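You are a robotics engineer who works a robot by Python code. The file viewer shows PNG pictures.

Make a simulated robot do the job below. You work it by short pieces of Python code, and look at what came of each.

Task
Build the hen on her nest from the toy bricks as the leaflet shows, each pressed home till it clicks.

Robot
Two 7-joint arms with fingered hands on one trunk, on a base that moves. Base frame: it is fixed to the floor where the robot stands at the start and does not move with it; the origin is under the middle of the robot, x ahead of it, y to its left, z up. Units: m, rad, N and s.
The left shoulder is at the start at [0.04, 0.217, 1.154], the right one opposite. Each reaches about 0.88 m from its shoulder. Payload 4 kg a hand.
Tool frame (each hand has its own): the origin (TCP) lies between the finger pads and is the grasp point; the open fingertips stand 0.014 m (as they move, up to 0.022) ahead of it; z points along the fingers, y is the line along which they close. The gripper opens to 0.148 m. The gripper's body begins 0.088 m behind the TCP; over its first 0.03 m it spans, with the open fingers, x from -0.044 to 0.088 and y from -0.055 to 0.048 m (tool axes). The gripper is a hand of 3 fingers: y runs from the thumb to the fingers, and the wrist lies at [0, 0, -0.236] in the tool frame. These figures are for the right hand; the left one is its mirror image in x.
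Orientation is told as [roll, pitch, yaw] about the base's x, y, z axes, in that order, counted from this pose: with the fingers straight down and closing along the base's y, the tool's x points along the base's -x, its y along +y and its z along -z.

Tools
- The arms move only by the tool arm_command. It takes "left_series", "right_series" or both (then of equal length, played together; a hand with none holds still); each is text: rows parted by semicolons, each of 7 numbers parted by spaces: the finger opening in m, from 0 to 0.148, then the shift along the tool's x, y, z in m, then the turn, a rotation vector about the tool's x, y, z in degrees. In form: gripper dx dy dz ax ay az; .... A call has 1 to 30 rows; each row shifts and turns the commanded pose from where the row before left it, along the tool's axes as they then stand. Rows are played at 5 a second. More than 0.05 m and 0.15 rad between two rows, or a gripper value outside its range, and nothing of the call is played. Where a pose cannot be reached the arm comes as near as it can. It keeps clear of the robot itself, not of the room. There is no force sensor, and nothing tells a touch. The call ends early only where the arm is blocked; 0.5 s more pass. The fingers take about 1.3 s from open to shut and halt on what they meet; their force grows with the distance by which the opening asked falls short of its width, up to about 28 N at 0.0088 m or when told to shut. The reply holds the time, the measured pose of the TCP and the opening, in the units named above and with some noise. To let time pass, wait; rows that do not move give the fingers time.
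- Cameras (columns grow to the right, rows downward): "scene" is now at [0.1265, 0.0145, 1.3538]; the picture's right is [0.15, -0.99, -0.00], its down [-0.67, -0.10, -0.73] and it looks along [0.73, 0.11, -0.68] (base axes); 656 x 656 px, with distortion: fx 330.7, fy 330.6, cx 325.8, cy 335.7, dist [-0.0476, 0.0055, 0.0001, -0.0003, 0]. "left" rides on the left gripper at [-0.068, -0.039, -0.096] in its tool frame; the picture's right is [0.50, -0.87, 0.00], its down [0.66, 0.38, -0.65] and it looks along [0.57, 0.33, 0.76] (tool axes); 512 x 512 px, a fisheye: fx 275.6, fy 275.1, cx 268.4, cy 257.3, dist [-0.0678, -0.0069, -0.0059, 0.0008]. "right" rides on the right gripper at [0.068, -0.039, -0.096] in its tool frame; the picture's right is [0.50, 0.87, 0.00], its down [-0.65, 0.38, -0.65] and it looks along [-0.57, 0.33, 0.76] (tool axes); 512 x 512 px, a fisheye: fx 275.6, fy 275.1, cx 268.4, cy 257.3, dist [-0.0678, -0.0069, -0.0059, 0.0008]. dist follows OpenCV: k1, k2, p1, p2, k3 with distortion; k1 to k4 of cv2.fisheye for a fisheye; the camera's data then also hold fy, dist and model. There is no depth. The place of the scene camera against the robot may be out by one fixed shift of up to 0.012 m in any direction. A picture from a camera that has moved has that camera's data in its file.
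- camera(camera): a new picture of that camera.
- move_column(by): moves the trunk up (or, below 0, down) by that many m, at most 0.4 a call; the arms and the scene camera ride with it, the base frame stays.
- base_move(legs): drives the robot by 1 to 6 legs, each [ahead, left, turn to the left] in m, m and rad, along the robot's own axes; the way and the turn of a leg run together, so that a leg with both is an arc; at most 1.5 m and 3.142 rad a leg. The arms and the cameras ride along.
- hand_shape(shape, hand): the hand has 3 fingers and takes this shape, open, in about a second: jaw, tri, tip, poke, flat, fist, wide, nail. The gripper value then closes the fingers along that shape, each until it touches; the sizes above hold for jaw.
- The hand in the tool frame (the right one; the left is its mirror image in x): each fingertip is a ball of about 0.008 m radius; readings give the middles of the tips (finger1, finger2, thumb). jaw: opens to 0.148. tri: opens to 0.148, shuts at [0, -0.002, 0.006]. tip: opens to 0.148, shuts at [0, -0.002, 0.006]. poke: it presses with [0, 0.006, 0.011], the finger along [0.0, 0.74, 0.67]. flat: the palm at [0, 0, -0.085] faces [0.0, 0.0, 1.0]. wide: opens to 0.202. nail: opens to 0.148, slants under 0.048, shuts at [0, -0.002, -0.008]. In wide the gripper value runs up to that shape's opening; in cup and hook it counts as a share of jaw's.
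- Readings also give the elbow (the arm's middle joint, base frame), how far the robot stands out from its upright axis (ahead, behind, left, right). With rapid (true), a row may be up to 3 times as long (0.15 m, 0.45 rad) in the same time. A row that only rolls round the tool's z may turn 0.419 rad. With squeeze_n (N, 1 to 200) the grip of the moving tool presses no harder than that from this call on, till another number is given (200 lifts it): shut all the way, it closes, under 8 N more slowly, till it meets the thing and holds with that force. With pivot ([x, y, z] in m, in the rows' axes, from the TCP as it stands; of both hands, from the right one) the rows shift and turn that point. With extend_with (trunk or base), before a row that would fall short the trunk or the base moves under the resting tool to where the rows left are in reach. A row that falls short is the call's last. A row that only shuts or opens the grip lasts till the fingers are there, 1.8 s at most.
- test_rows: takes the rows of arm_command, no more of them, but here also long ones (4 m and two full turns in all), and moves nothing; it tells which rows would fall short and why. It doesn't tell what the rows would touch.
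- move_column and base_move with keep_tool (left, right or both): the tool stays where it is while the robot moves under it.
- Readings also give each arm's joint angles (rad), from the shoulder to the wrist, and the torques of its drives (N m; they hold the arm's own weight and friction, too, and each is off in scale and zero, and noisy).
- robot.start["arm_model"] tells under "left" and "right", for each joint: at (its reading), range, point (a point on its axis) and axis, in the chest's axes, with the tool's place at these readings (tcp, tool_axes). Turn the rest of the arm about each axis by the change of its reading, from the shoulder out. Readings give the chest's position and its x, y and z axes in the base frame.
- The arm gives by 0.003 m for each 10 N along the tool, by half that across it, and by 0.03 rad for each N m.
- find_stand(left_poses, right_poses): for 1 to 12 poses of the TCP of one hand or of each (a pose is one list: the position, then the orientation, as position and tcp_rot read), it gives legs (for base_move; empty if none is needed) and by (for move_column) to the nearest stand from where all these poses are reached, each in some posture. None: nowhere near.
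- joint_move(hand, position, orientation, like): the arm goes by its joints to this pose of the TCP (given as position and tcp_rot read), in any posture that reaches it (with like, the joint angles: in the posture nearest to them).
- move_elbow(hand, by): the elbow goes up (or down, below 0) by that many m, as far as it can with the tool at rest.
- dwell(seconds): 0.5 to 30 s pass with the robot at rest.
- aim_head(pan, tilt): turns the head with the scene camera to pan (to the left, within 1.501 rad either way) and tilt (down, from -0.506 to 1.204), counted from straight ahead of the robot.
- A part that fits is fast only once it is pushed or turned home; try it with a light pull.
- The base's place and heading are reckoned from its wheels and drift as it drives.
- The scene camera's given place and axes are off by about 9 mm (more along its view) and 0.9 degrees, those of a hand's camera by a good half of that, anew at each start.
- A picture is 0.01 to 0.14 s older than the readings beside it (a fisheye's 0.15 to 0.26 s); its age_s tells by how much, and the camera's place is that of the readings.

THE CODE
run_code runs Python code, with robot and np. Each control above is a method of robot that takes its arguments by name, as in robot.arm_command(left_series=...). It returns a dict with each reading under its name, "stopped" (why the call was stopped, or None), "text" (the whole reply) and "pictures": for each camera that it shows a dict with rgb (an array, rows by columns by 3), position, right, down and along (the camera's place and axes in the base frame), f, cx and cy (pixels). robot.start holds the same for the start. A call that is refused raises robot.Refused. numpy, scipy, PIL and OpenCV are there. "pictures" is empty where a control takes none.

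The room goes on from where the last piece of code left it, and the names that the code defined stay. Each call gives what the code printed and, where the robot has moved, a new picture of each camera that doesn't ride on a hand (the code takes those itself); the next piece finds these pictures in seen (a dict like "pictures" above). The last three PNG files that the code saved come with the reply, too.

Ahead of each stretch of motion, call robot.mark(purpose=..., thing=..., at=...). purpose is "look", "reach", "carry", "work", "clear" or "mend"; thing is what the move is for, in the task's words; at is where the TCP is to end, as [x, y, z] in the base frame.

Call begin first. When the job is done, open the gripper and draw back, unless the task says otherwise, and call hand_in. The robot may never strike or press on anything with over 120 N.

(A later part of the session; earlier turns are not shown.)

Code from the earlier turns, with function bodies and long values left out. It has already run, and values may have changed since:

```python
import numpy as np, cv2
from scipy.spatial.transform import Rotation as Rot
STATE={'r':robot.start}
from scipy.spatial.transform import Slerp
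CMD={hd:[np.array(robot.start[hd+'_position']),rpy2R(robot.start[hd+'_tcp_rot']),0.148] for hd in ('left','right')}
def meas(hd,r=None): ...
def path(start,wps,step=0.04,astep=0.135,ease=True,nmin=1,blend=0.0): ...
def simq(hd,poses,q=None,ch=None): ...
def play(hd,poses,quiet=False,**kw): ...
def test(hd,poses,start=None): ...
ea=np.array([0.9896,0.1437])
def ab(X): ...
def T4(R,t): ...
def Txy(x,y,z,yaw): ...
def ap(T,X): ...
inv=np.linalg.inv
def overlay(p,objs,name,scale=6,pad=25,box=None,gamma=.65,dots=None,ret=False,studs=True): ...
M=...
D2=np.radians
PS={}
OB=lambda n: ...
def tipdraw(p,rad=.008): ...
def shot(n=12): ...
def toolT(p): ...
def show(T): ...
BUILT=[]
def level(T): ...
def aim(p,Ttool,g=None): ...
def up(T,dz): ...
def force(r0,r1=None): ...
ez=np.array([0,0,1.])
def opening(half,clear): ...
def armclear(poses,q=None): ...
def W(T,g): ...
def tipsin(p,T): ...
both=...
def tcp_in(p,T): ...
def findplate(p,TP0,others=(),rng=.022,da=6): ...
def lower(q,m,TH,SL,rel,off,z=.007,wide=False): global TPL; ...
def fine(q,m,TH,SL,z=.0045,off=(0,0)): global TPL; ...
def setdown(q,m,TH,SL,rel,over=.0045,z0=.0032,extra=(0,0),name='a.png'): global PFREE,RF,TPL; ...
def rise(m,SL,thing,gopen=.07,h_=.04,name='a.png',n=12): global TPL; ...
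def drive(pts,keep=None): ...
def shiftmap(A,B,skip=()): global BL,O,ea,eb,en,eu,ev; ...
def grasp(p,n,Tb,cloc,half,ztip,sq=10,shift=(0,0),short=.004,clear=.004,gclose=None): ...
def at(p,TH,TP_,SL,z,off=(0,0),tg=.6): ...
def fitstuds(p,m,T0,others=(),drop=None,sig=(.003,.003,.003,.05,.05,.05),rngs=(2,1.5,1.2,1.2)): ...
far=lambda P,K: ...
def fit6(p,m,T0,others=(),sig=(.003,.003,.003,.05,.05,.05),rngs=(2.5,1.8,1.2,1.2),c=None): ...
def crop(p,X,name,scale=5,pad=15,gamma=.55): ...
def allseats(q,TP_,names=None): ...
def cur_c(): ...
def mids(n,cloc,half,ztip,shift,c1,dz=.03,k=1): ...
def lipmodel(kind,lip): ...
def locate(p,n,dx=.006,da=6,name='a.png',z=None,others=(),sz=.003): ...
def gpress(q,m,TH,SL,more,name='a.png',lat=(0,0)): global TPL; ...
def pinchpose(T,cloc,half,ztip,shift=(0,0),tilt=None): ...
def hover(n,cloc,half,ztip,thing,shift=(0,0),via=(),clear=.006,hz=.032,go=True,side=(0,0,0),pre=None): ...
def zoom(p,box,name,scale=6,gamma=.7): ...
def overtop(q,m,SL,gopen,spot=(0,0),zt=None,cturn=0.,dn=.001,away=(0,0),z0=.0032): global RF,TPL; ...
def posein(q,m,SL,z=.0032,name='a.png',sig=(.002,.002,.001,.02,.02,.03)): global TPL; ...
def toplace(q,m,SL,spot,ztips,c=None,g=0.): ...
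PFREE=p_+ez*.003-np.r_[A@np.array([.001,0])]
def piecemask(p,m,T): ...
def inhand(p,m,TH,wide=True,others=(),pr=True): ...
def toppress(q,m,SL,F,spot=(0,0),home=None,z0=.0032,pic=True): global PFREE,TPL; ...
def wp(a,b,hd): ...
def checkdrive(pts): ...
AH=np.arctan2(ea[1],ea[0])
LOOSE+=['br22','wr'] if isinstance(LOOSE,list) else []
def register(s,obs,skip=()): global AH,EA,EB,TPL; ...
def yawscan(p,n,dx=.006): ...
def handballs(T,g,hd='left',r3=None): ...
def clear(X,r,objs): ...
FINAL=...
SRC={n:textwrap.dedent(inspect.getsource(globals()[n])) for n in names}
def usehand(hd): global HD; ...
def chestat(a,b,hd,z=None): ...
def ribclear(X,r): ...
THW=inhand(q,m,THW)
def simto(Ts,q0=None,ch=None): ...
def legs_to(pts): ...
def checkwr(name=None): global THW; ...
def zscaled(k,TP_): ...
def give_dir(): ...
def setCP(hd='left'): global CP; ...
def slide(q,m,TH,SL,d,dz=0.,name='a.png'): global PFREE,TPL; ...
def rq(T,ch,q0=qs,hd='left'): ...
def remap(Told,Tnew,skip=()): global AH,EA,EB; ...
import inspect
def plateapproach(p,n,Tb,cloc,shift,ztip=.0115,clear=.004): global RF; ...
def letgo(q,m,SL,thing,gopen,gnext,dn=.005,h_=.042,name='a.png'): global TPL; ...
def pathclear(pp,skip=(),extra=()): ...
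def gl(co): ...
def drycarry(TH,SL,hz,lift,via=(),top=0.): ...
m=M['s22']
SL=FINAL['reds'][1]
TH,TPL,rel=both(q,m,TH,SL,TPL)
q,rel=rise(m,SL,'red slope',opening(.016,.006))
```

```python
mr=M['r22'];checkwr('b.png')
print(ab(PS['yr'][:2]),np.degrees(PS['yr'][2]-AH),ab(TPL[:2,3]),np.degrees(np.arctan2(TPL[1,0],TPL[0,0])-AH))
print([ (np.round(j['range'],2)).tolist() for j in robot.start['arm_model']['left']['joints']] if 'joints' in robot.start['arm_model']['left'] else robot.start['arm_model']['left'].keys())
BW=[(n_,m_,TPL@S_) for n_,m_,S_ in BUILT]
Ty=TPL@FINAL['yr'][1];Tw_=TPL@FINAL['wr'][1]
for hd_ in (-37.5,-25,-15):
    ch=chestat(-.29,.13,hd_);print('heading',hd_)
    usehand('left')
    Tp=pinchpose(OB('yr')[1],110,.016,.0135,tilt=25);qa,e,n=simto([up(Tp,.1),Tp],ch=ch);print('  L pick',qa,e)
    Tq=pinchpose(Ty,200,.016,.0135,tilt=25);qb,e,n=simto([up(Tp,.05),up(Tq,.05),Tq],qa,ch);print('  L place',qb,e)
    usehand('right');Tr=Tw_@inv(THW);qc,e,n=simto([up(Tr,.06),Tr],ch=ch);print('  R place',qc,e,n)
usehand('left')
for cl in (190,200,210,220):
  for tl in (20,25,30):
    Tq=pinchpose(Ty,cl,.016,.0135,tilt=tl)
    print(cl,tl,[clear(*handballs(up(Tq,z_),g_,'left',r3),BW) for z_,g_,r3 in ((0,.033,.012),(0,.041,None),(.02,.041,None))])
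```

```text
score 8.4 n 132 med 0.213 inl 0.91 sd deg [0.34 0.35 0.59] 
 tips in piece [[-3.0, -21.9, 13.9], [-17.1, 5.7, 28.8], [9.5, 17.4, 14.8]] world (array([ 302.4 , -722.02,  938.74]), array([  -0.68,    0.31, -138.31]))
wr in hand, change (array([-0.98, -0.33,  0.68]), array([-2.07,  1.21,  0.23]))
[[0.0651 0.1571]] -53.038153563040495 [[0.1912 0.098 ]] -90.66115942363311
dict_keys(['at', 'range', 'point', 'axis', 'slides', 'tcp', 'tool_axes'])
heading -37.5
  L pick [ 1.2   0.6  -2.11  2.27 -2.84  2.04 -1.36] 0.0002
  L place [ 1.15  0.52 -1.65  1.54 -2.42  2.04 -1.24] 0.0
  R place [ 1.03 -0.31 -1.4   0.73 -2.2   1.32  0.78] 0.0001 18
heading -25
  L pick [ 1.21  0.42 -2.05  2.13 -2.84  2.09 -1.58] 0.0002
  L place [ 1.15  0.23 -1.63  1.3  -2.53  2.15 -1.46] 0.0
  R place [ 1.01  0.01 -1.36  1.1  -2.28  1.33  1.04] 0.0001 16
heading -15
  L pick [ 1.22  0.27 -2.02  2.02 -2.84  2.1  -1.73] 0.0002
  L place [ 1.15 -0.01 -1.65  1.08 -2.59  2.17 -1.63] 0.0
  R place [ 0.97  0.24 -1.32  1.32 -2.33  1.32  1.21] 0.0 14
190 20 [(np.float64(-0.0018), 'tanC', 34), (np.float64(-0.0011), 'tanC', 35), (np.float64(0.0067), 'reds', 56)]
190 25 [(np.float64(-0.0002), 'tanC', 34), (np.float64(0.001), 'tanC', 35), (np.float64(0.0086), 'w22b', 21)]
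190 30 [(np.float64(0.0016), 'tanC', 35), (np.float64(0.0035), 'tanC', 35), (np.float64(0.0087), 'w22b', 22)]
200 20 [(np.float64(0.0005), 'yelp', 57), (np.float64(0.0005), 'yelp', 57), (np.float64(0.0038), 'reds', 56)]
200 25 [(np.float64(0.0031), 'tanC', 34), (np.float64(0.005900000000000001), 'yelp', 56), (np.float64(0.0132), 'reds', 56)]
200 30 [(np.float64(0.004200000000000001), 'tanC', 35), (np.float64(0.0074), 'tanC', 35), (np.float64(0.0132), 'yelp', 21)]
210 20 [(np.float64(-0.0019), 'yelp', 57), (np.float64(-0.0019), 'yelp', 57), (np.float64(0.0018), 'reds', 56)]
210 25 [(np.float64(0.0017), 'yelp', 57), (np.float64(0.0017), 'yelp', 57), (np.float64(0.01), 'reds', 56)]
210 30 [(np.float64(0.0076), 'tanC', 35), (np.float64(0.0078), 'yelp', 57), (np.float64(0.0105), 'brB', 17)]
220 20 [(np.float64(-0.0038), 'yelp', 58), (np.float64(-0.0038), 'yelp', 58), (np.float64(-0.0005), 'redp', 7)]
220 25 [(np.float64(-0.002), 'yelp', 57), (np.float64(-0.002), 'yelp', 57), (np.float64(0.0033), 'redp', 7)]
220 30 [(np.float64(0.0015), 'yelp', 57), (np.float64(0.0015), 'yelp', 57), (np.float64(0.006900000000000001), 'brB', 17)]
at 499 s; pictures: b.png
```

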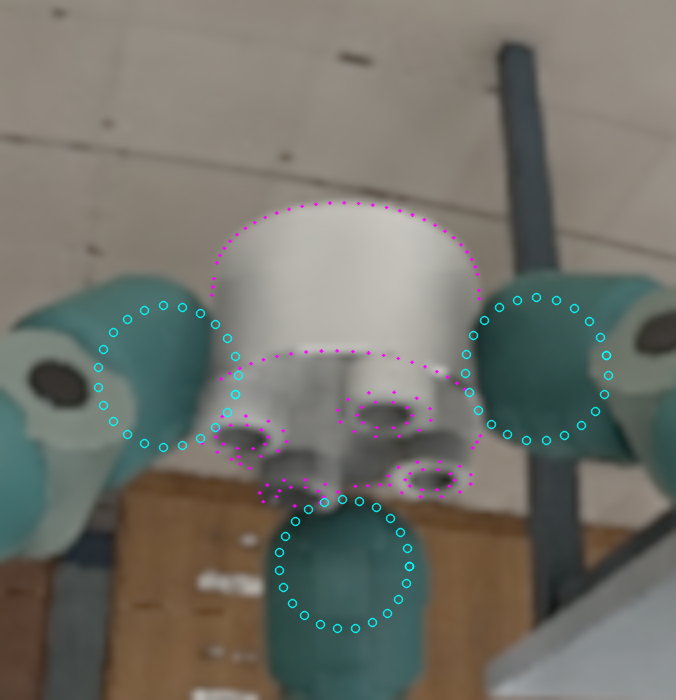

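```python
print(np.round(robot.start['arm_model']['left']['range'],2).tolist())
TILT=27;CL=113
Tg=pinchpose(OB('yr')[1],CL,.016,.0135);hv=up(Tg,.036);P_,R_,g_=CMD['left'];g=opening(.016,.006)
vv=P_+(hv[:3,3]-P_)*.75;vv[2]=.965;via=[(vv,Slerp([0,1],Rot.from_matrix([R_,hv[:3,:3]]))(.6).as_matrix(),g)]
pre=np.r_[-ea[:2]*.004,.035]
pp=path(CMD['left'],via+[(hv[:3,3]+pre,hv[:3,:3],g),W(hv,g)],blend=1.)
print(pathclear(pp,('yr',)));print(clear(*handballs(Tg,opening(.016,.004)),BW))
p=hover('yr',CL,.016,.0135,'yellow egg',via=via,pre=pre,hz=.036,go=False)
print(test('left',pp+path(pp[-1],[W(Tg,g)],step=.02,ease=False)))
```

```text
[[-1.15, 2.97], [-0.4, 2.57], [-2.57, 2.57], [0.03, 2.51], [-2.86, 2.86], [-2.86, 2.86], [-3.0, 3.0]]
[(35, 'reds'), (26, 'reds'), (31, 'reds'), (41, 'reds'), (54, 'reds'), (55, 'wingN'), (46, 'wingN'), (41, 'wingN')]
(np.float64(0.0395), 'wingN', 5)
10 every row is in reach leaflet 0.313 (np.float64(0.19), array([ 1.21,  0.62, -1.99,  2.32, -2.84,  2.23, -1.43]), np.float64(0.0002))
every row is in reach
at 499 s; pictures: scene
```

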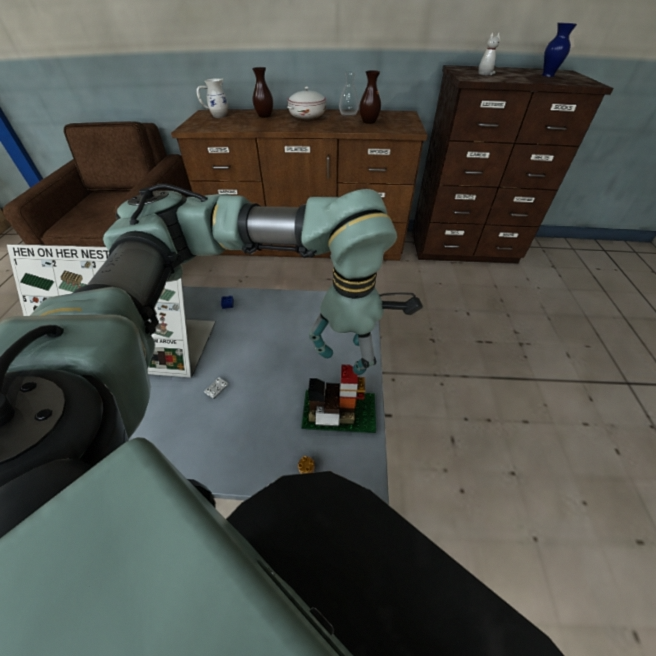

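```python
p=hover('yr',CL,.016,.0135,'yellow egg',via=via,pre=pre,hz=.036)
y0=PS['yr'][2];T_=yawscan(p,'yr',.009)
PS['yr'][2]=y0+((PS['yr'][2]-y0+np.pi/4)%(np.pi/2)-np.pi/4);print(np.degrees([y0,PS['yr'][2]]))
Tb=locate(p,'yr',.003,4)
```

```text
10 every row is in reach leaflet 0.313 (np.float64(0.19), array([ 1.21,  0.62, -1.99,  2.32, -2.84,  2.23, -1.43]), np.float64(0.0002))
left t 500.8 p [ 0.5177 -0.189   0.8397] rpy [ 14.61  23.55 -80.79] err mm [-0.75  0.14 -1.44] deg [ 0.44 -0.22 -0.26] w 0.0532 stopped None
[1.278, 0.581, -2.094, 2.335, -2.763, 2.126, -1.311]
yr [(np.float64(9.54), np.float64(72.0)), (np.float64(8.73), np.float64(76.0)), (np.float64(8.06), np.float64(68.0)), (np.float64(7.15), np.float64(80.0)), (np.float64(6.91), np.float64(64.0))] 3.61
[-46.5994 -18.    ]
yr score 9.7 moved [0.7 1.9] (array([ 510.31, -195.01,  778.17]), array([  0.  ,   0.  , -17.21])) 183 0.93
at 501 s; pictures: scene, a.png
```

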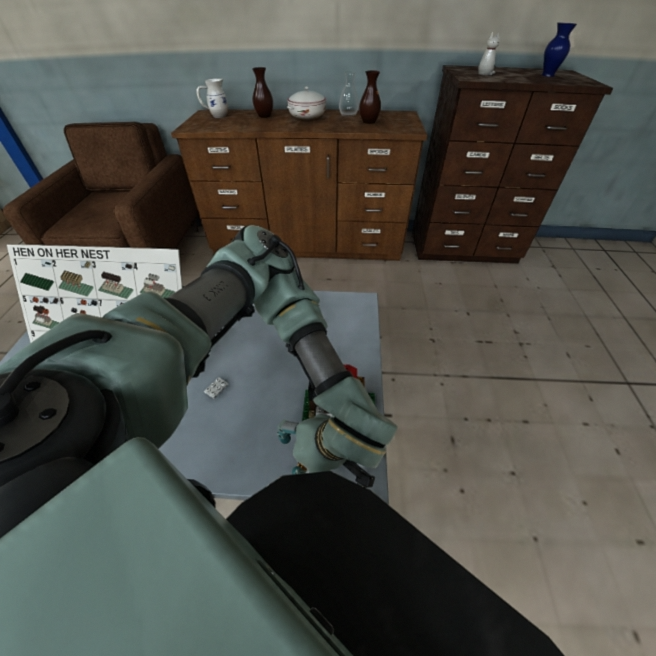

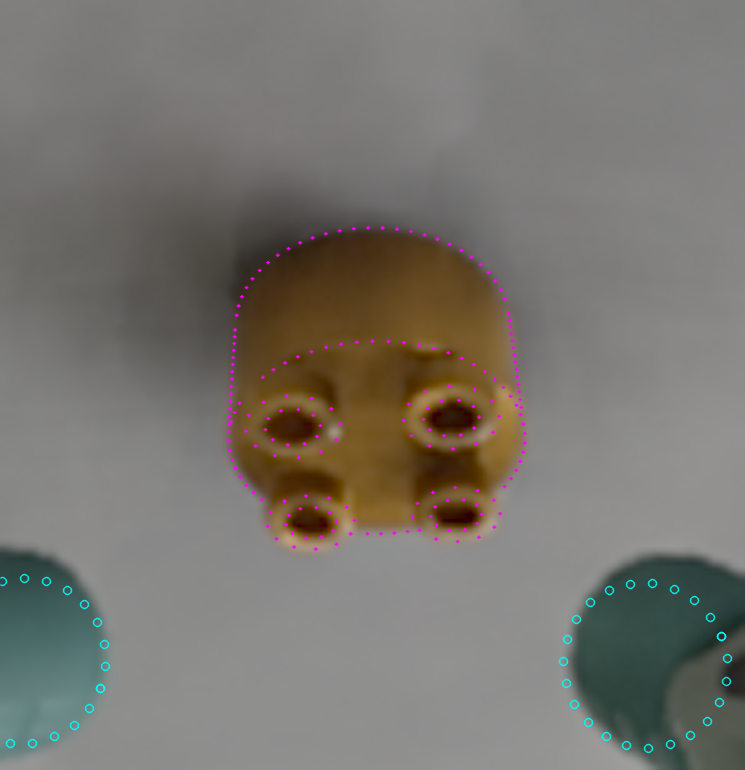

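```python
Tb=up(Tb,.0015);Tg=pinchpose(Tb,CL,.016,.0135);g=opening(.016,.004)
w=aim(p,Tg,g);pp=path(CMD['left'],[(w[0]+[0,0,.022],w[1],CMD['left'][2])],step=.012,ease=False);pp+=path(pp[-1],[w],step=.009,ease=False);pp+=[pp[-1]]*2
pc=pathclear(pp,('yr',));print(pc,test('left',pp),armclear(pp))
print([clear(*handballs(T4(R_,P_),g_),[('yr',mr,Tb)])[0] for P_,R_,g_ in pp])
assert min(a for a,b in pc)>10 and 'every row' in test('left',pp)
play('left',pp);RF=STATE['r'];q=shot(10);Tb=locate(q,'yr',.004,2,'a.png',z=Tb[2,3]);print(tipsin(q,Tb@Txy(0,0,0,D2(CL))),STATE['r']['left_fingertips'])
```

```text
[(37, 'wingN'), (34, 'wingN'), (30, 'wingN'), (26, 'wingN'), (24, 'wingN'), (21, 'wingN'), (19, 'wingN'), (19, 'wingN'), (19, 'wingN')] every row is in reach (np.float64(0.2), array([ 1.09,  0.69, -1.86,  2.14, -2.64,  2.06, -1.09]), np.float64(0.0001))
[np.float64(0.0147), np.float64(0.0126), np.float64(0.0108), np.float64(0.0092), np.float64(0.004900000000000001), np.float64(0.0033), np.float64(0.0026), np.float64(0.0026), np.float64(0.0026)]
left t 503.0 p [ 0.5076 -0.1868  0.8048] rpy [ 14.27  22.69 -51.22] err mm [-1.73  0.33 -1.34] deg [ 0.14 -0.23 -0.04] w 0.0464 stopped None
yr score 10.2 moved [-0.5 -2.7] (array([ 509.81, -197.75,  779.15]), array([  0.  ,   0.  , -17.86])) 159 0.88
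[[-1.4, -28.1, 13.7], [41.7, 0.2, 35.0], [-1.4, 26.3, 13.4]] [[-0.0277, 0.0155, 0.0057], [0.0281, 0.0157, 0.0061], [-0.0001, -0.0313, 0.0061]]
at 503 s; pictures: scene, a.png
```

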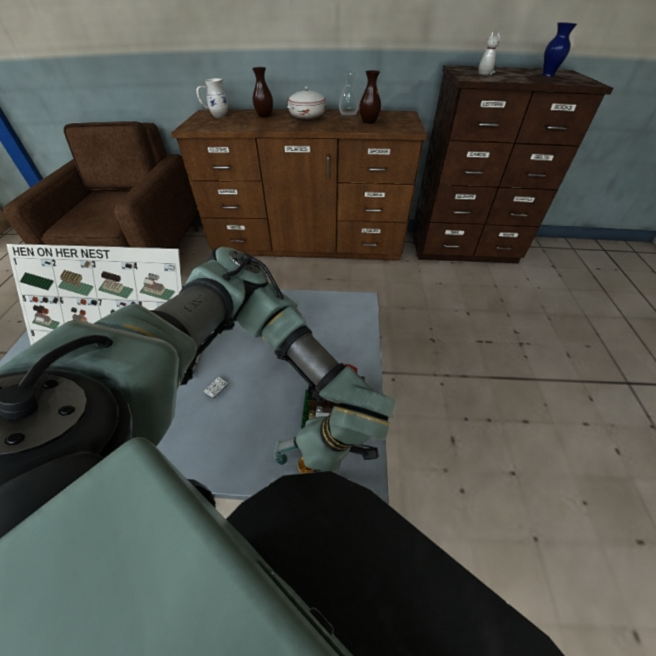

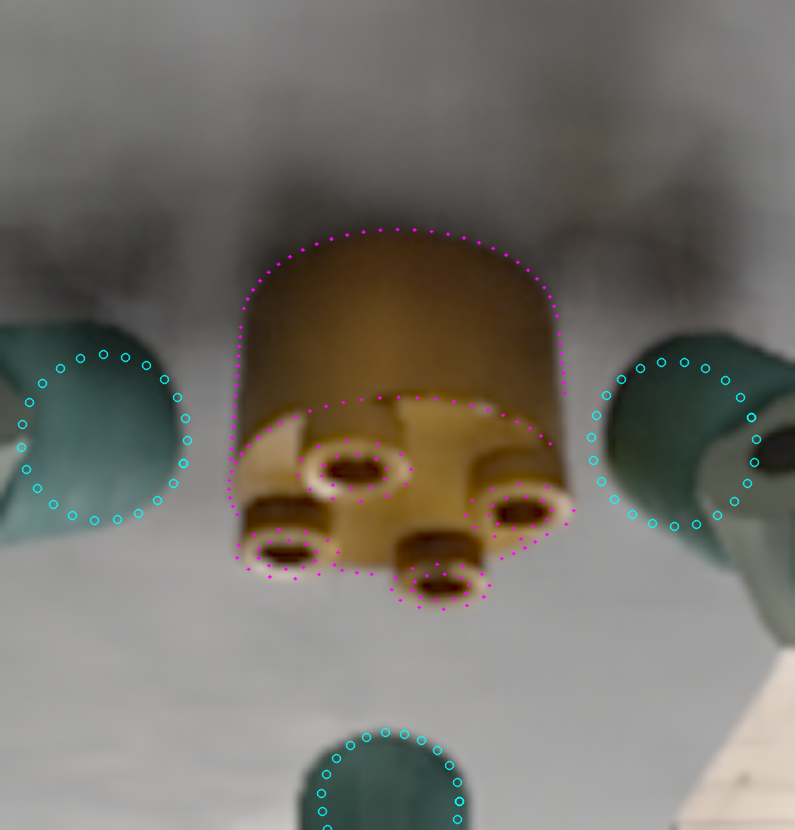

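```python
P_,R_,g_=CMD['left'];P_=P_+(Tb@Txy(0,0,0,D2(CL)))[:3,:3]@np.array([-.0026,.0007,-.0014])
play('left',[(P_,R_,g_)]*2+[(P_,R_,.026)]*3,squeeze_n=8);print(force(RF).round(1),STATE['r']['left_fingertips'])
m=mr;q=shot(10);TH=inhand(q,m,inv(toolT(q))@Tb);print(tipsin(q,toolT(q)@TH@Txy(0,0,0,D2(CL))))
overlay(q,[(m,toolT(q)@TH)],'b.png',4,50,dots=tipdraw(q,.008),gamma=.55)
```

```text
left t 504.8 p [ 0.5079 -0.1886  0.8033] rpy [ 14.27  22.69 -51.22] err mm [-0.96  1.18 -1.44] deg [ 0.14 -0.23 -0.04] w 0.0334 stopped None
[-0.6 -0.5 -0.3] [[-0.0203, 0.0154, 0.0053], [0.013, 0.0067, 0.0019], [-0.0006, -0.0226, 0.0054]]
score 9.4 n 162 med 0.206 inl 0.83 sd deg [0.39 0.33 0.64] 
 tips in piece [[21.7, 5.3, 11.5], [-7.5, 17.7, 25.3], [-18.3, -10.0, 12.2]] world (array([ 508.82, -191.86,  781.99]), array([  3.56,  -1.23, -12.78]))
[[-3.6, -22.0, 11.5], [19.2, 0.0, 25.3], [-2.1, 20.7, 12.2]]
at 505 s; pictures: scene, b.png
```

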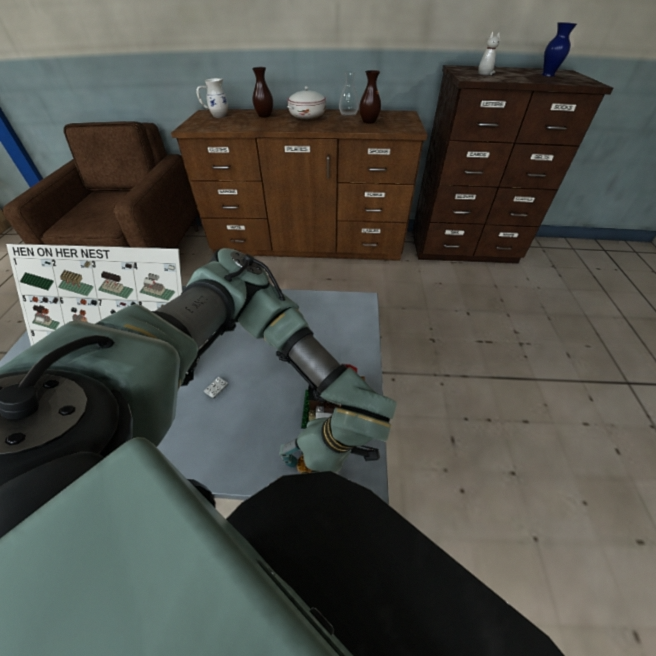

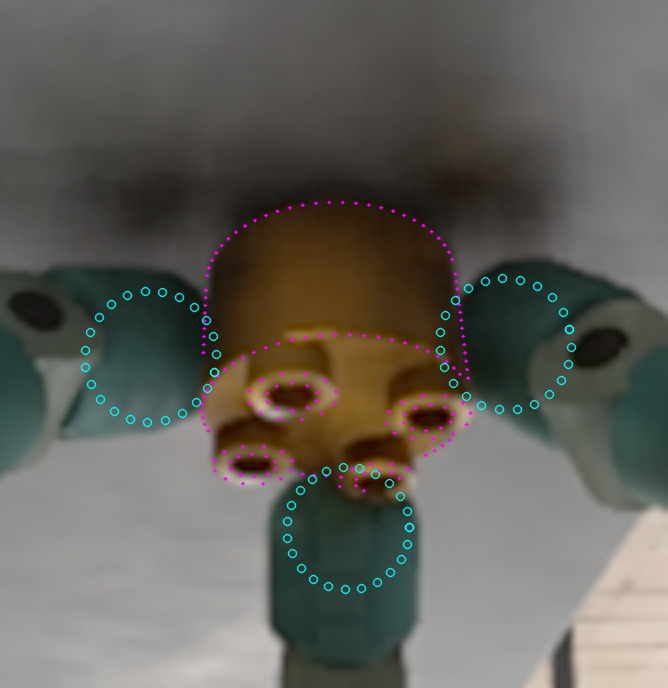

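```python
robot.mark(purpose='mend',thing='yellow egg',at=list(map(float,meas('left')[0]+[0,0,.0025])))
P_,R_,g_=CMD['left']
play('left',[(P_,R_,.044)]*2+[(P_+ez*.0024,R_,.044)]*2+[(P_+ez*.0024,R_,.026)]*3,squeeze_n=8);print(force(RF).round(1),STATE['r']['left_fingertips'])
q=shot(10);TH=inhand(q,m,inv(toolT(q))@up(level(toolT(q)@TH),-.0035));print(tipsin(q,toolT(q)@TH@Txy(0,0,0,D2(CL))))
overlay(q,[(m,toolT(q)@TH)],'b.png',4,50,dots=tipdraw(q,.008),gamma=.55)
```

```text
left t 508.2 p [ 0.5068 -0.1881  0.8073] rpy [ 14.27  22.69 -51.22] err mm [-2.06  1.68  0.16] deg [ 0.14 -0.23 -0.04] w 0.0321 stopped None
[-1.1 -0.6 -0.7] [[-0.0167, 0.0137, 0.005], [0.0111, 0.0075, 0.0021], [0.0, -0.024, 0.0048]]
score 8.8 n 157 med 0.265 inl 0.78 sd deg [0.44 0.35 0.72] 
 tips in piece [[20.6, 0.6, 16.2], [-1.3, 14.0, 28.9], [-18.7, -12.0, 17.0]] world (array([ 508.52, -189.18,  781.64]), array([ 2.23, -3.37, -6.3 ]))
[[-7.5, -19.2, 16.2], [13.4, -4.3, 28.9], [-3.7, 21.9, 17.0]]
at 508 s; pictures: scene, b.png
```

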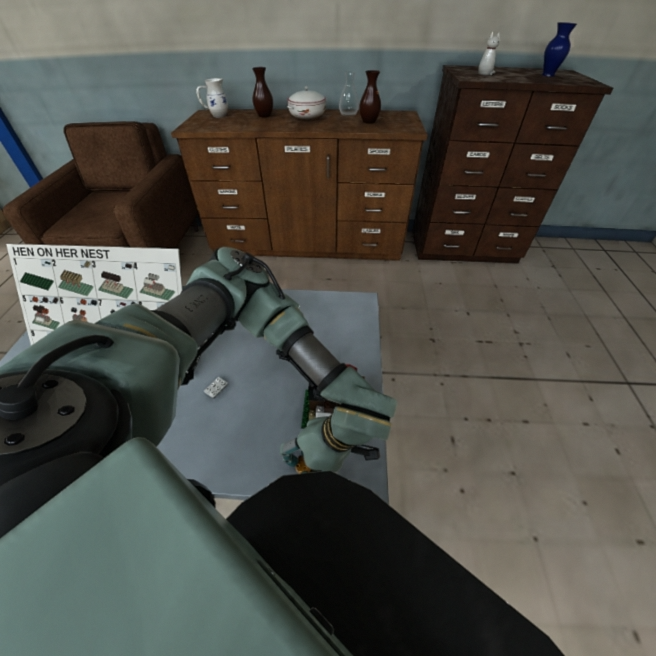

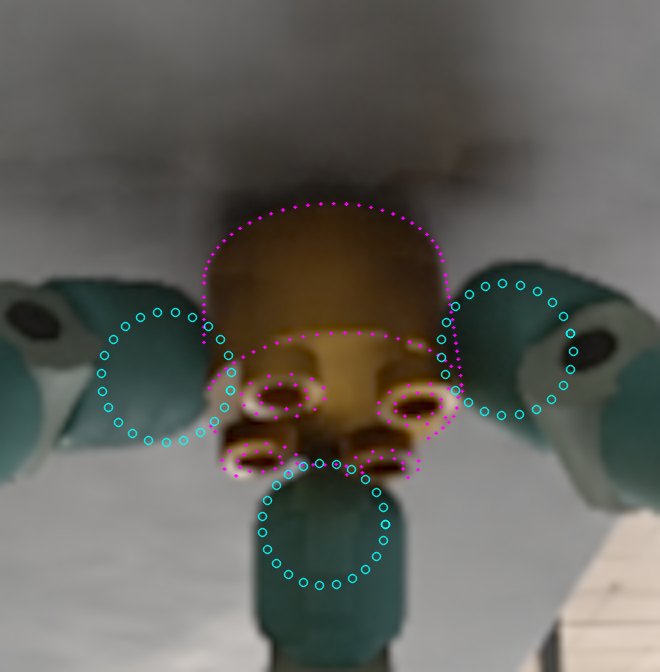

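```python
SL=FINAL['yr'][1]@Txy(0,0,0,np.pi/2)
robot.mark(purpose='carry',thing='yellow egg',at=list(map(float,(TPL@SL@inv(TH))[:3,3])))
P_,R_,g_=CMD['left']
play('left',[(P_+ez*z_,R_,g_) for z_ in (.004,.011,.019,.025,.025)]);print(STATE['r']['left_fingertips'])
q=shot(12);TH=inhand(q,m,TH);print(tipsin(q,toolT(q)@TH@Txy(0,0,0,D2(105))))
overlay(q,[(m,toolT(q)@TH)],'b.png',5,50,dots=tipdraw(q,.008),gamma=.55)
```

```text
left t 509.6 p [ 0.5081 -0.1892  0.8316] rpy [ 14.27  22.69 -51.22] err mm [-0.76  0.58 -0.54] deg [ 0.14 -0.23 -0.04] w 0.0319 stopped None
[[-0.0203, 0.0115, 0.0055], [0.0111, 0.0057, 0.0019], [0.0, -0.024, 0.0048]]
score 10.0 n 156 med 0.209 inl 0.83 sd deg [0.4  0.33 0.68] 
 tips in piece [[21.3, -0.7, 16.0], [-4.0, 12.9, 30.5], [-17.9, -12.3, 17.1]] world (array([ 511.28, -190.65,  805.08]), array([-0.34, -1.08, -9.91]))
[[-6.1, -20.4, 16.0], [13.5, 0.5, 30.5], [-7.3, 20.5, 17.1]]
at 510 s; pictures: scene, b.png
```

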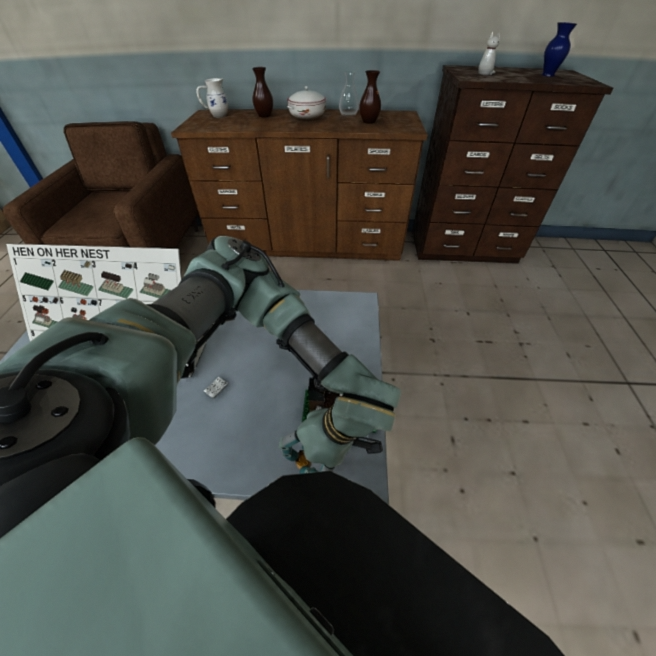

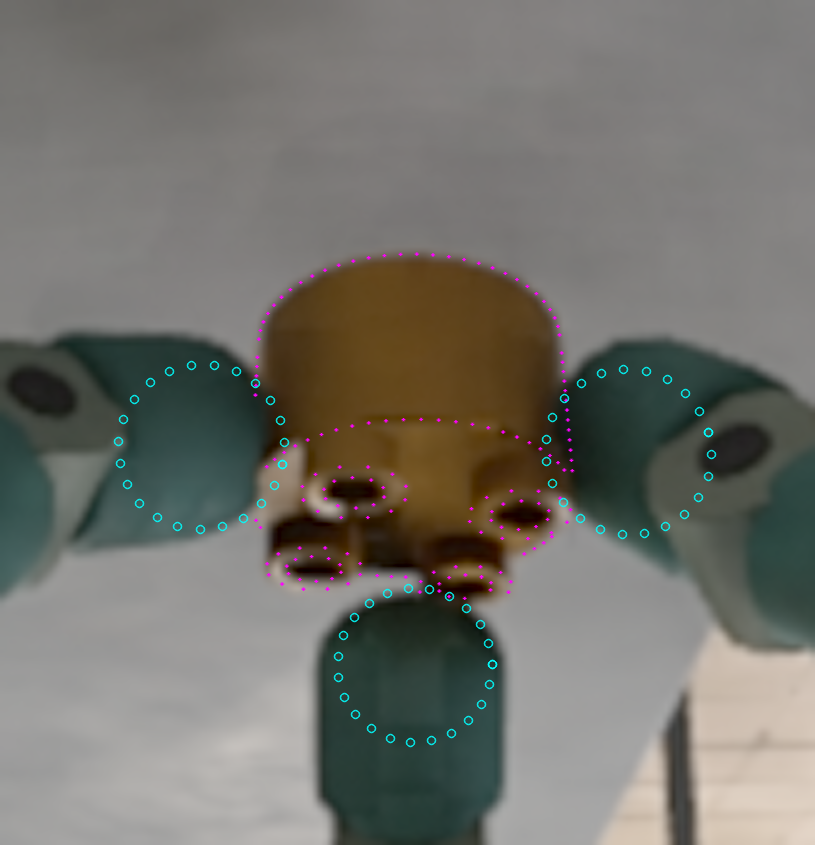

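```python
LOOSE.remove('yr')
Tt=TPL@SL@Txy(0,0,.018,0)@inv(TH);P_,R_,g_=CMD['left']
Tf=TPL@SL@inv(TH);u_=(inv(TPL)@Tf)[:3,:3]@np.array([np.cos(D2(30)),np.sin(D2(30)),0]);print(np.degrees(np.arctan2(u_[1],u_[0]))%360,np.degrees(np.arcsin(u_[2])))
print([clear(*handballs(up(Tf,z_),g2,'left',r3),BW) for z_,g2,r3 in ((.018,.033,.012),(0,.033,.012),(0,.043,None),(.02,.043,None))])
def carry2(m,TH,SL,thing,via,hz=.018,go=True):
    global TPL
    Tt=TPL@SL@Txy(0,0,hz,0)@inv(TH);p,R,g=CMD[HD]
    pp=path(CMD[HD],list(via)+[W(Tt,g)],step=.03,blend=.8);pp+=[pp[-1]]*3
    objs=[(n_,m_,TPL@S_) for n_,m_,S_ in BUILT]+[(n,)+OB(n) for n in LOOSE]
    hc=[clear(*handballs(T4(R_,P_),.033,HD,.012),objs) for P_,R_,g_ in pp]
    pc=[clear(ap(T4(R_,P_)@TH,[[0,0,.0]]),np.array([.016]),objs)[0] for P_,R_,g_ in pp]
    t=test(HD,pp[:30]);print(len(pp),t,[(round(a*1000),b) for a,b,c in hc],np.round(np.array(pc)*1000),[round((T4(R_,P_)@TH)[2,3],3) for P_,R_,g_ in pp],simq(HD,pp)[0][-1].round(2))
    if not go or 'every row' not in t: return
    robot.mark(purpose='carry',thing=thing,at=list(map(float,(TPL@SL@inv(TH))[:3,3])))
    play(HD,pp);print(STATE['r'][HD+'_joint angles'],STATE['r'][HD+'_fingertips'])
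    q=shot();TH,TPL,rel=both(q,m,TH,SL,TPL,True,.005);return q,TH,rel
sl_=Slerp([0,1],Rot.from_matrix([R_,Tt[:3,:3]]))
via=[(Tt[:3,3]+TPL[:3,:3]@np.array([.0,-.06,.012]),sl_(.8).as_matrix(),g_),(Tt[:3,3]+TPL[:3,:3]@np.array([.008,-.02,.008]),Tt[:3,:3],g_)]
carry2(m,TH,SL,'yellow egg',via,go=False)
```

```text
195.49302921943905 27.173986900424673
[(np.float64(0.0075), 'yelp', 21), (np.float64(0.0058), 'yelp', 21), (np.float64(0.0046), 'tanC', 35), (np.float64(0.009699999999999999), 'yelp', 22)]
12 every row is in reach [(30, 'wingN'), (23, 'wingN'), (22, 'wingN'), (23, 'redp'), (28, 'redp'), (30, 'redp'), (29, 'redp'), (15, 'yelp'), (8, 'yelp'), (8, 'yelp'), (8, 'yelp'), (8, 'yelp')] [64. 56. 48. 45. 50. 42. 28. 20. 16. 16. 16. 16.] [np.float64(0.807), np.float64(0.808), np.float64(0.81), np.float64(0.812), np.float64(0.814), np.float64(0.814), np.float64(0.81), np.float64(0.806), np.float64(0.803), np.float64(0.803), np.float64(0.803), np.float64(0.803)] [ 1.25  0.47 -1.75  1.51 -2.31  2.03 -1.3 ]
at 510 s; pictures: scene
```

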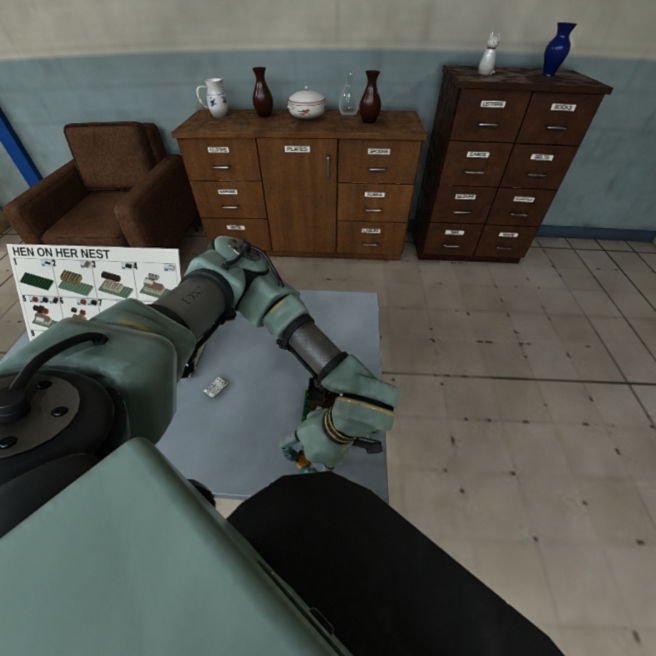

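```python
SL2=SL@Txy(-.0025,-.0025,0,0)
q,TH,rel=carry2(m,TH,SL2,'yellow egg',via)
rel=inv(TPL@SL)@toolT(q)@TH;print(show(rel))
```

```text
12 every row is in reach [(30, 'wingN'), (24, 'wingN'), (22, 'wingN'), (23, 'redp'), (27, 'redp'), (30, 'redp'), (29, 'redp'), (17, 'yelp'), (10, 'yelp'), (10, 'yelp'), (10, 'yelp'), (10, 'yelp')] [64. 56. 48. 45. 50. 43. 30. 22. 19. 19. 19. 19.] [np.float64(0.807), np.float64(0.808), np.float64(0.81), np.float64(0.812), np.float64(0.814), np.float64(0.814), np.float64(0.811), np.float64(0.806), np.float64(0.803), np.float64(0.803), np.float64(0.803), np.float64(0.803)] [ 1.25  0.47 -1.75  1.5  -2.31  2.03 -1.29]
left t 512.1 p [ 0.6165 -0.3096  0.8301] rpy [ 14.15  23.78 -35.52] err mm [-2.08  1.03  0.22] deg [ 0.38 -0.21 -0.09] w 0.0322 stopped None
[1.255, 0.475, -1.758, 1.541, -2.314, 2.039, -1.265] [[-0.0213, 0.0116, 0.0067], [0.0103, 0.0066, 0.0012], [0.0, -0.024, 0.0048]]
score 10.6 n 148 med 0.185 inl 0.84 sd deg [0.37 0.34 0.64] 
 tips in piece [[21.6, 0.2, 14.7], [-3.4, 13.1, 30.8], [-17.9, -12.3, 16.7]] world (array([ 617.17, -312.56,  805.15]), array([0.49, 0.69, 4.51]))
plate (array([ 645.04, -242.78,  787.47]), array([ -0.06,  -0.02, -84.33])) n 649 med 0.147 inl 0.9
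piece in its slot: mm, deg (array([-0.16, -0.19, 17.63]), array([ 0.51,  0.63, -1.16]))
(array([-2.64, -2.69, 17.68]), array([ 0.49,  0.69, -1.16]))
at 512 s; pictures: scene, a.png
```

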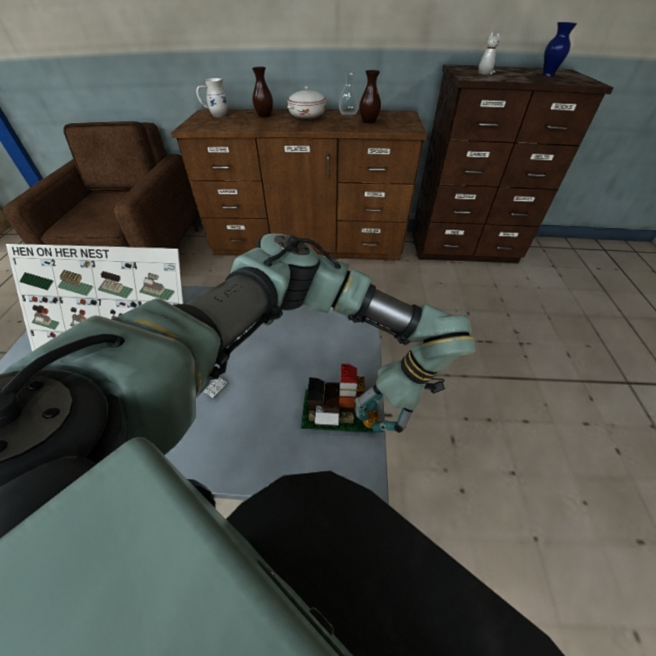

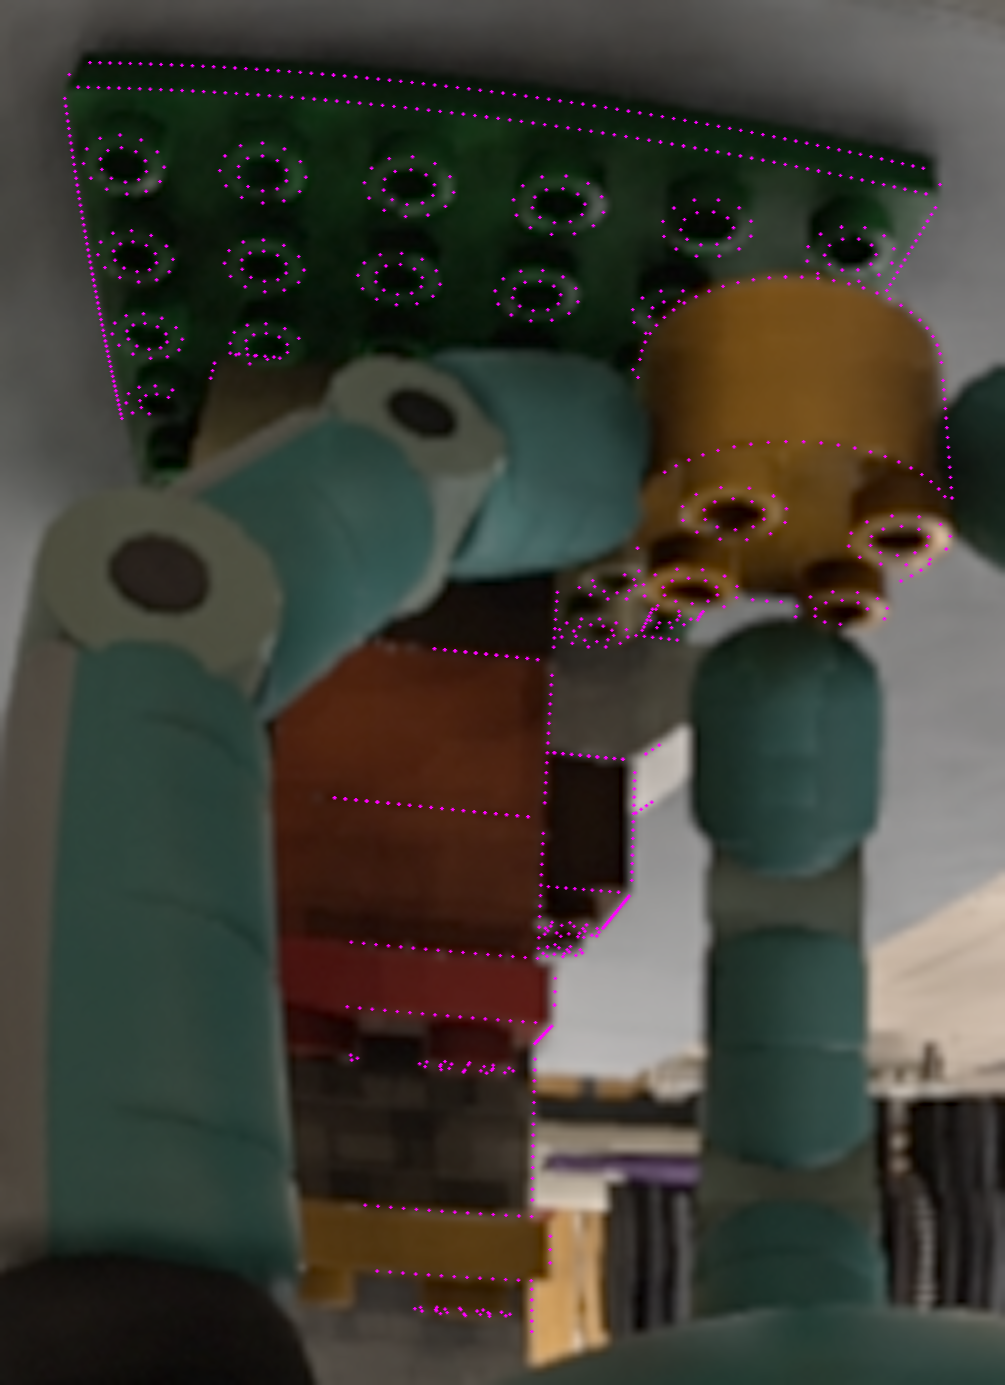

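```python
w=at(q,TH,TPL,SL,.0062,(-.0006,-.0008),tg=.5)
pp=path(CMD['left'],[w],step=.006,astep=.05,ease=False);pp+=[pp[-1]]*3
play('left',pp);q=shot();TH,TPL,rel=both(q,m,TH,SL,TPL)
```

```text
left t 513.2 p [ 0.6194 -0.3089  0.819 ] rpy [ 13.87  23.61 -34.55] err mm [-0.82 -0.43  0.62] deg [ 0.29  0.17 -0.16] w 0.0322 stopped None
score 10.3 n 151 med 0.177 inl 0.83 sd deg [0.42 0.37 0.67] 
 tips in piece [[21.6, 0.1, 14.7], [-3.4, 13.0, 30.9], [-17.9, -12.4, 16.8]] world (array([ 621.  , -310.27,  791.85]), array([-0.09,  0.39,  5.46]))
plate (array([ 645.71, -241.59,  785.78]), array([ -0.  ,  -0.01, -84.58])) n 499 med 0.149 inl 0.9
piece in its slot: mm, deg (array([ 0.92, -2.04,  6.07]), array([-0.08,  0.39,  0.04]))
at 513 s; pictures: scene, a.png
```

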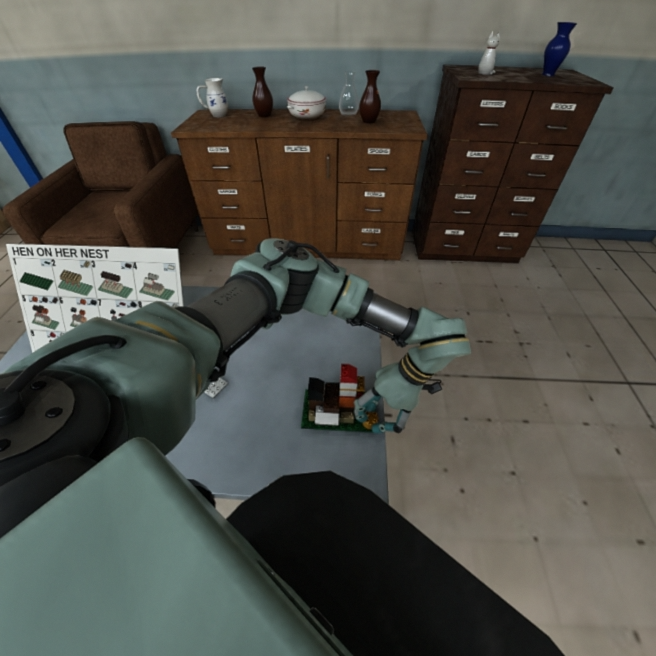

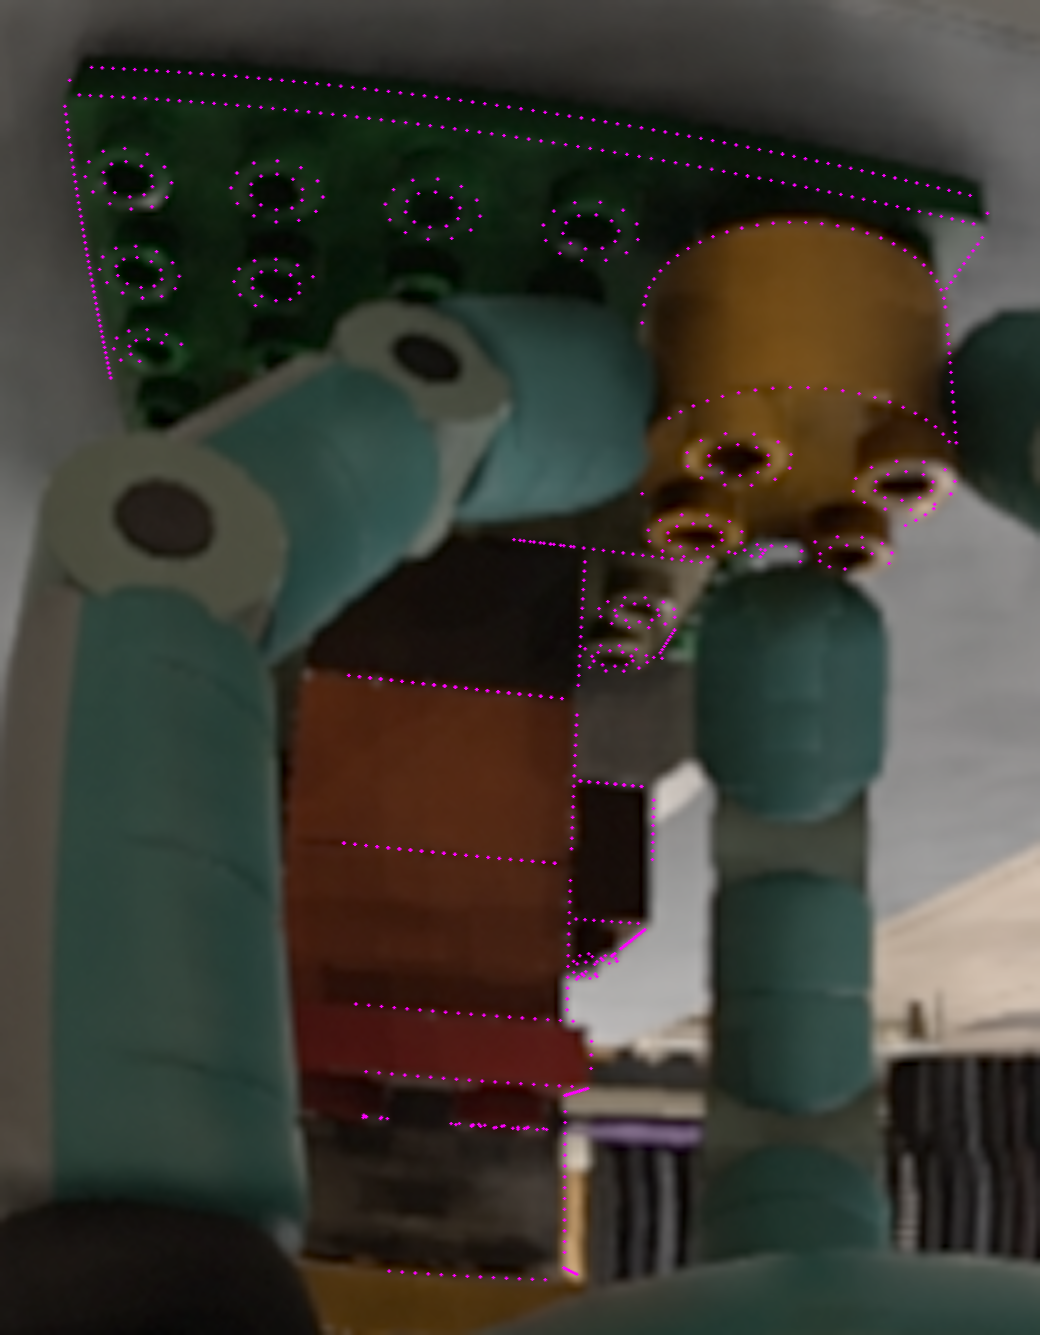

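```python
robot.mark(purpose='work',thing='yellow egg',at=list(map(float,(TPL@SL@inv(TH))[:3,3])))
setCP()
q,TH,rel=setdown(q,m,TH,SL,rel,over=.002,extra=(.0001,-.0005))
```

```text
CP [ 0.05  0.16 -1.  ]
left t 514.3 p [ 0.6173 -0.3075  0.8151] rpy [ 13.69  23.38 -34.61] err mm [-2.06 -0.82  1.58] deg [ 0.03  0.07 -0.15] w 0.0319 stopped None
F [0.1 0.4 7.1] [[-0.0194, 0.0128, 0.0052], [0.0103, 0.0066, 0.0012], [0.0, -0.024, 0.0048]]
score 9.4 n 148 med 0.196 inl 0.82 sd deg [0.43 0.35 0.67] 
 tips in piece [[21.4, 1.7, 16.3], [-3.4, 13.1, 30.2], [-17.7, -12.6, 16.4]] world (array([ 618.95, -309.02,  788.73]), array([0.4 , 0.11, 4.92]))
plate (array([ 645.03, -242.77,  785.71]), array([ -0.03,  -0.02, -84.53])) n 499 med 0.145 inl 0.87
piece in its slot: mm, deg (array([-0.28,  0.54,  2.98]), array([ 0.42,  0.08, -0.55]))
at 514 s; pictures: scene, a.png
```

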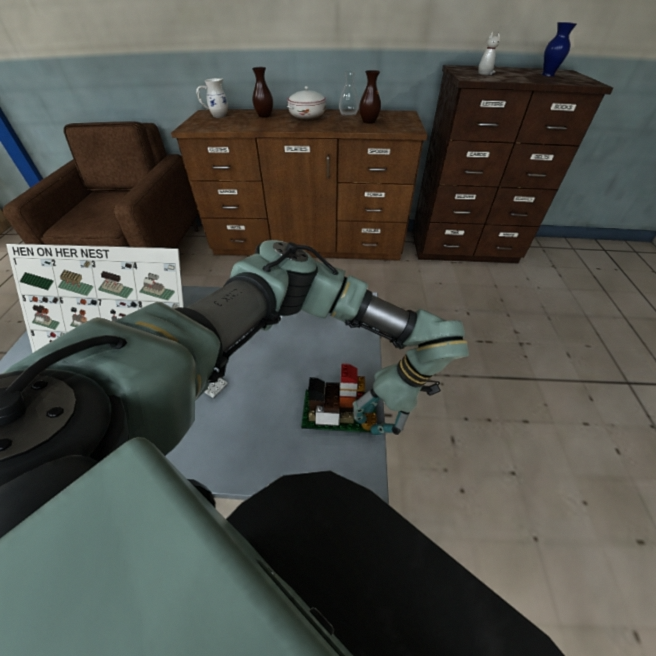

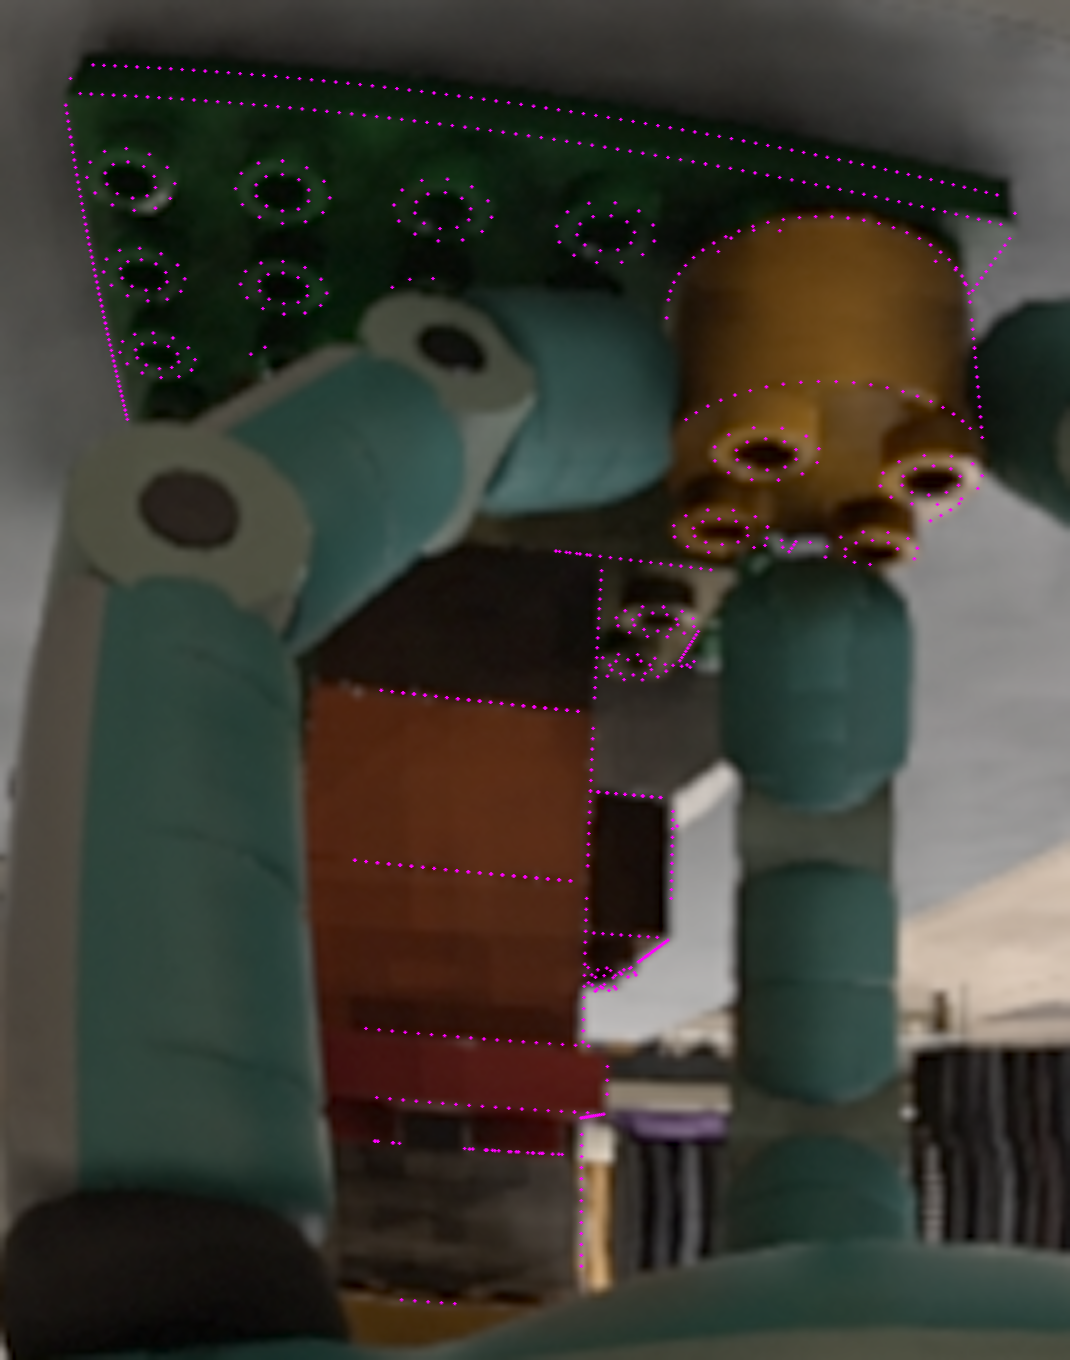

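```python
q,TH,rel=gpress(q,m,TH,SL,.007,lat=(0,-.0002))
```

```text
left t 515.2 p [ 0.6181 -0.3082  0.8103] rpy [ 13.58  23.49 -34.72] err mm [-1.63 -2.46  3.78] deg [ 0.    0.22 -0.22] w 0.033 stopped None
F [-1.5 -0.7 14.7] [[-0.0194, 0.0128, 0.0052], [0.011, 0.007, 0.0009], [0.0, -0.024, 0.0048]]
score 7.9 n 137 med 0.238 inl 0.82 sd deg [0.46 0.38 0.73] 
 tips in piece [[21.5, 1.1, 14.9], [-3.1, 13.4, 29.8], [-17.7, -12.8, 15.9]] world (array([ 618.34, -308.41,  786.57]), array([ 0.9 , -0.74,  5.16]))
plate (array([ 644.52, -242.72,  787.02]), array([ -0.04,  -0.01, -84.72])) n 463 med 0.155 inl 0.86
piece in its slot: mm, deg (array([-0.12,  1.  , -0.48]), array([ 0.91, -0.79, -0.12]))
at 515 s; pictures: scene, a.png
```

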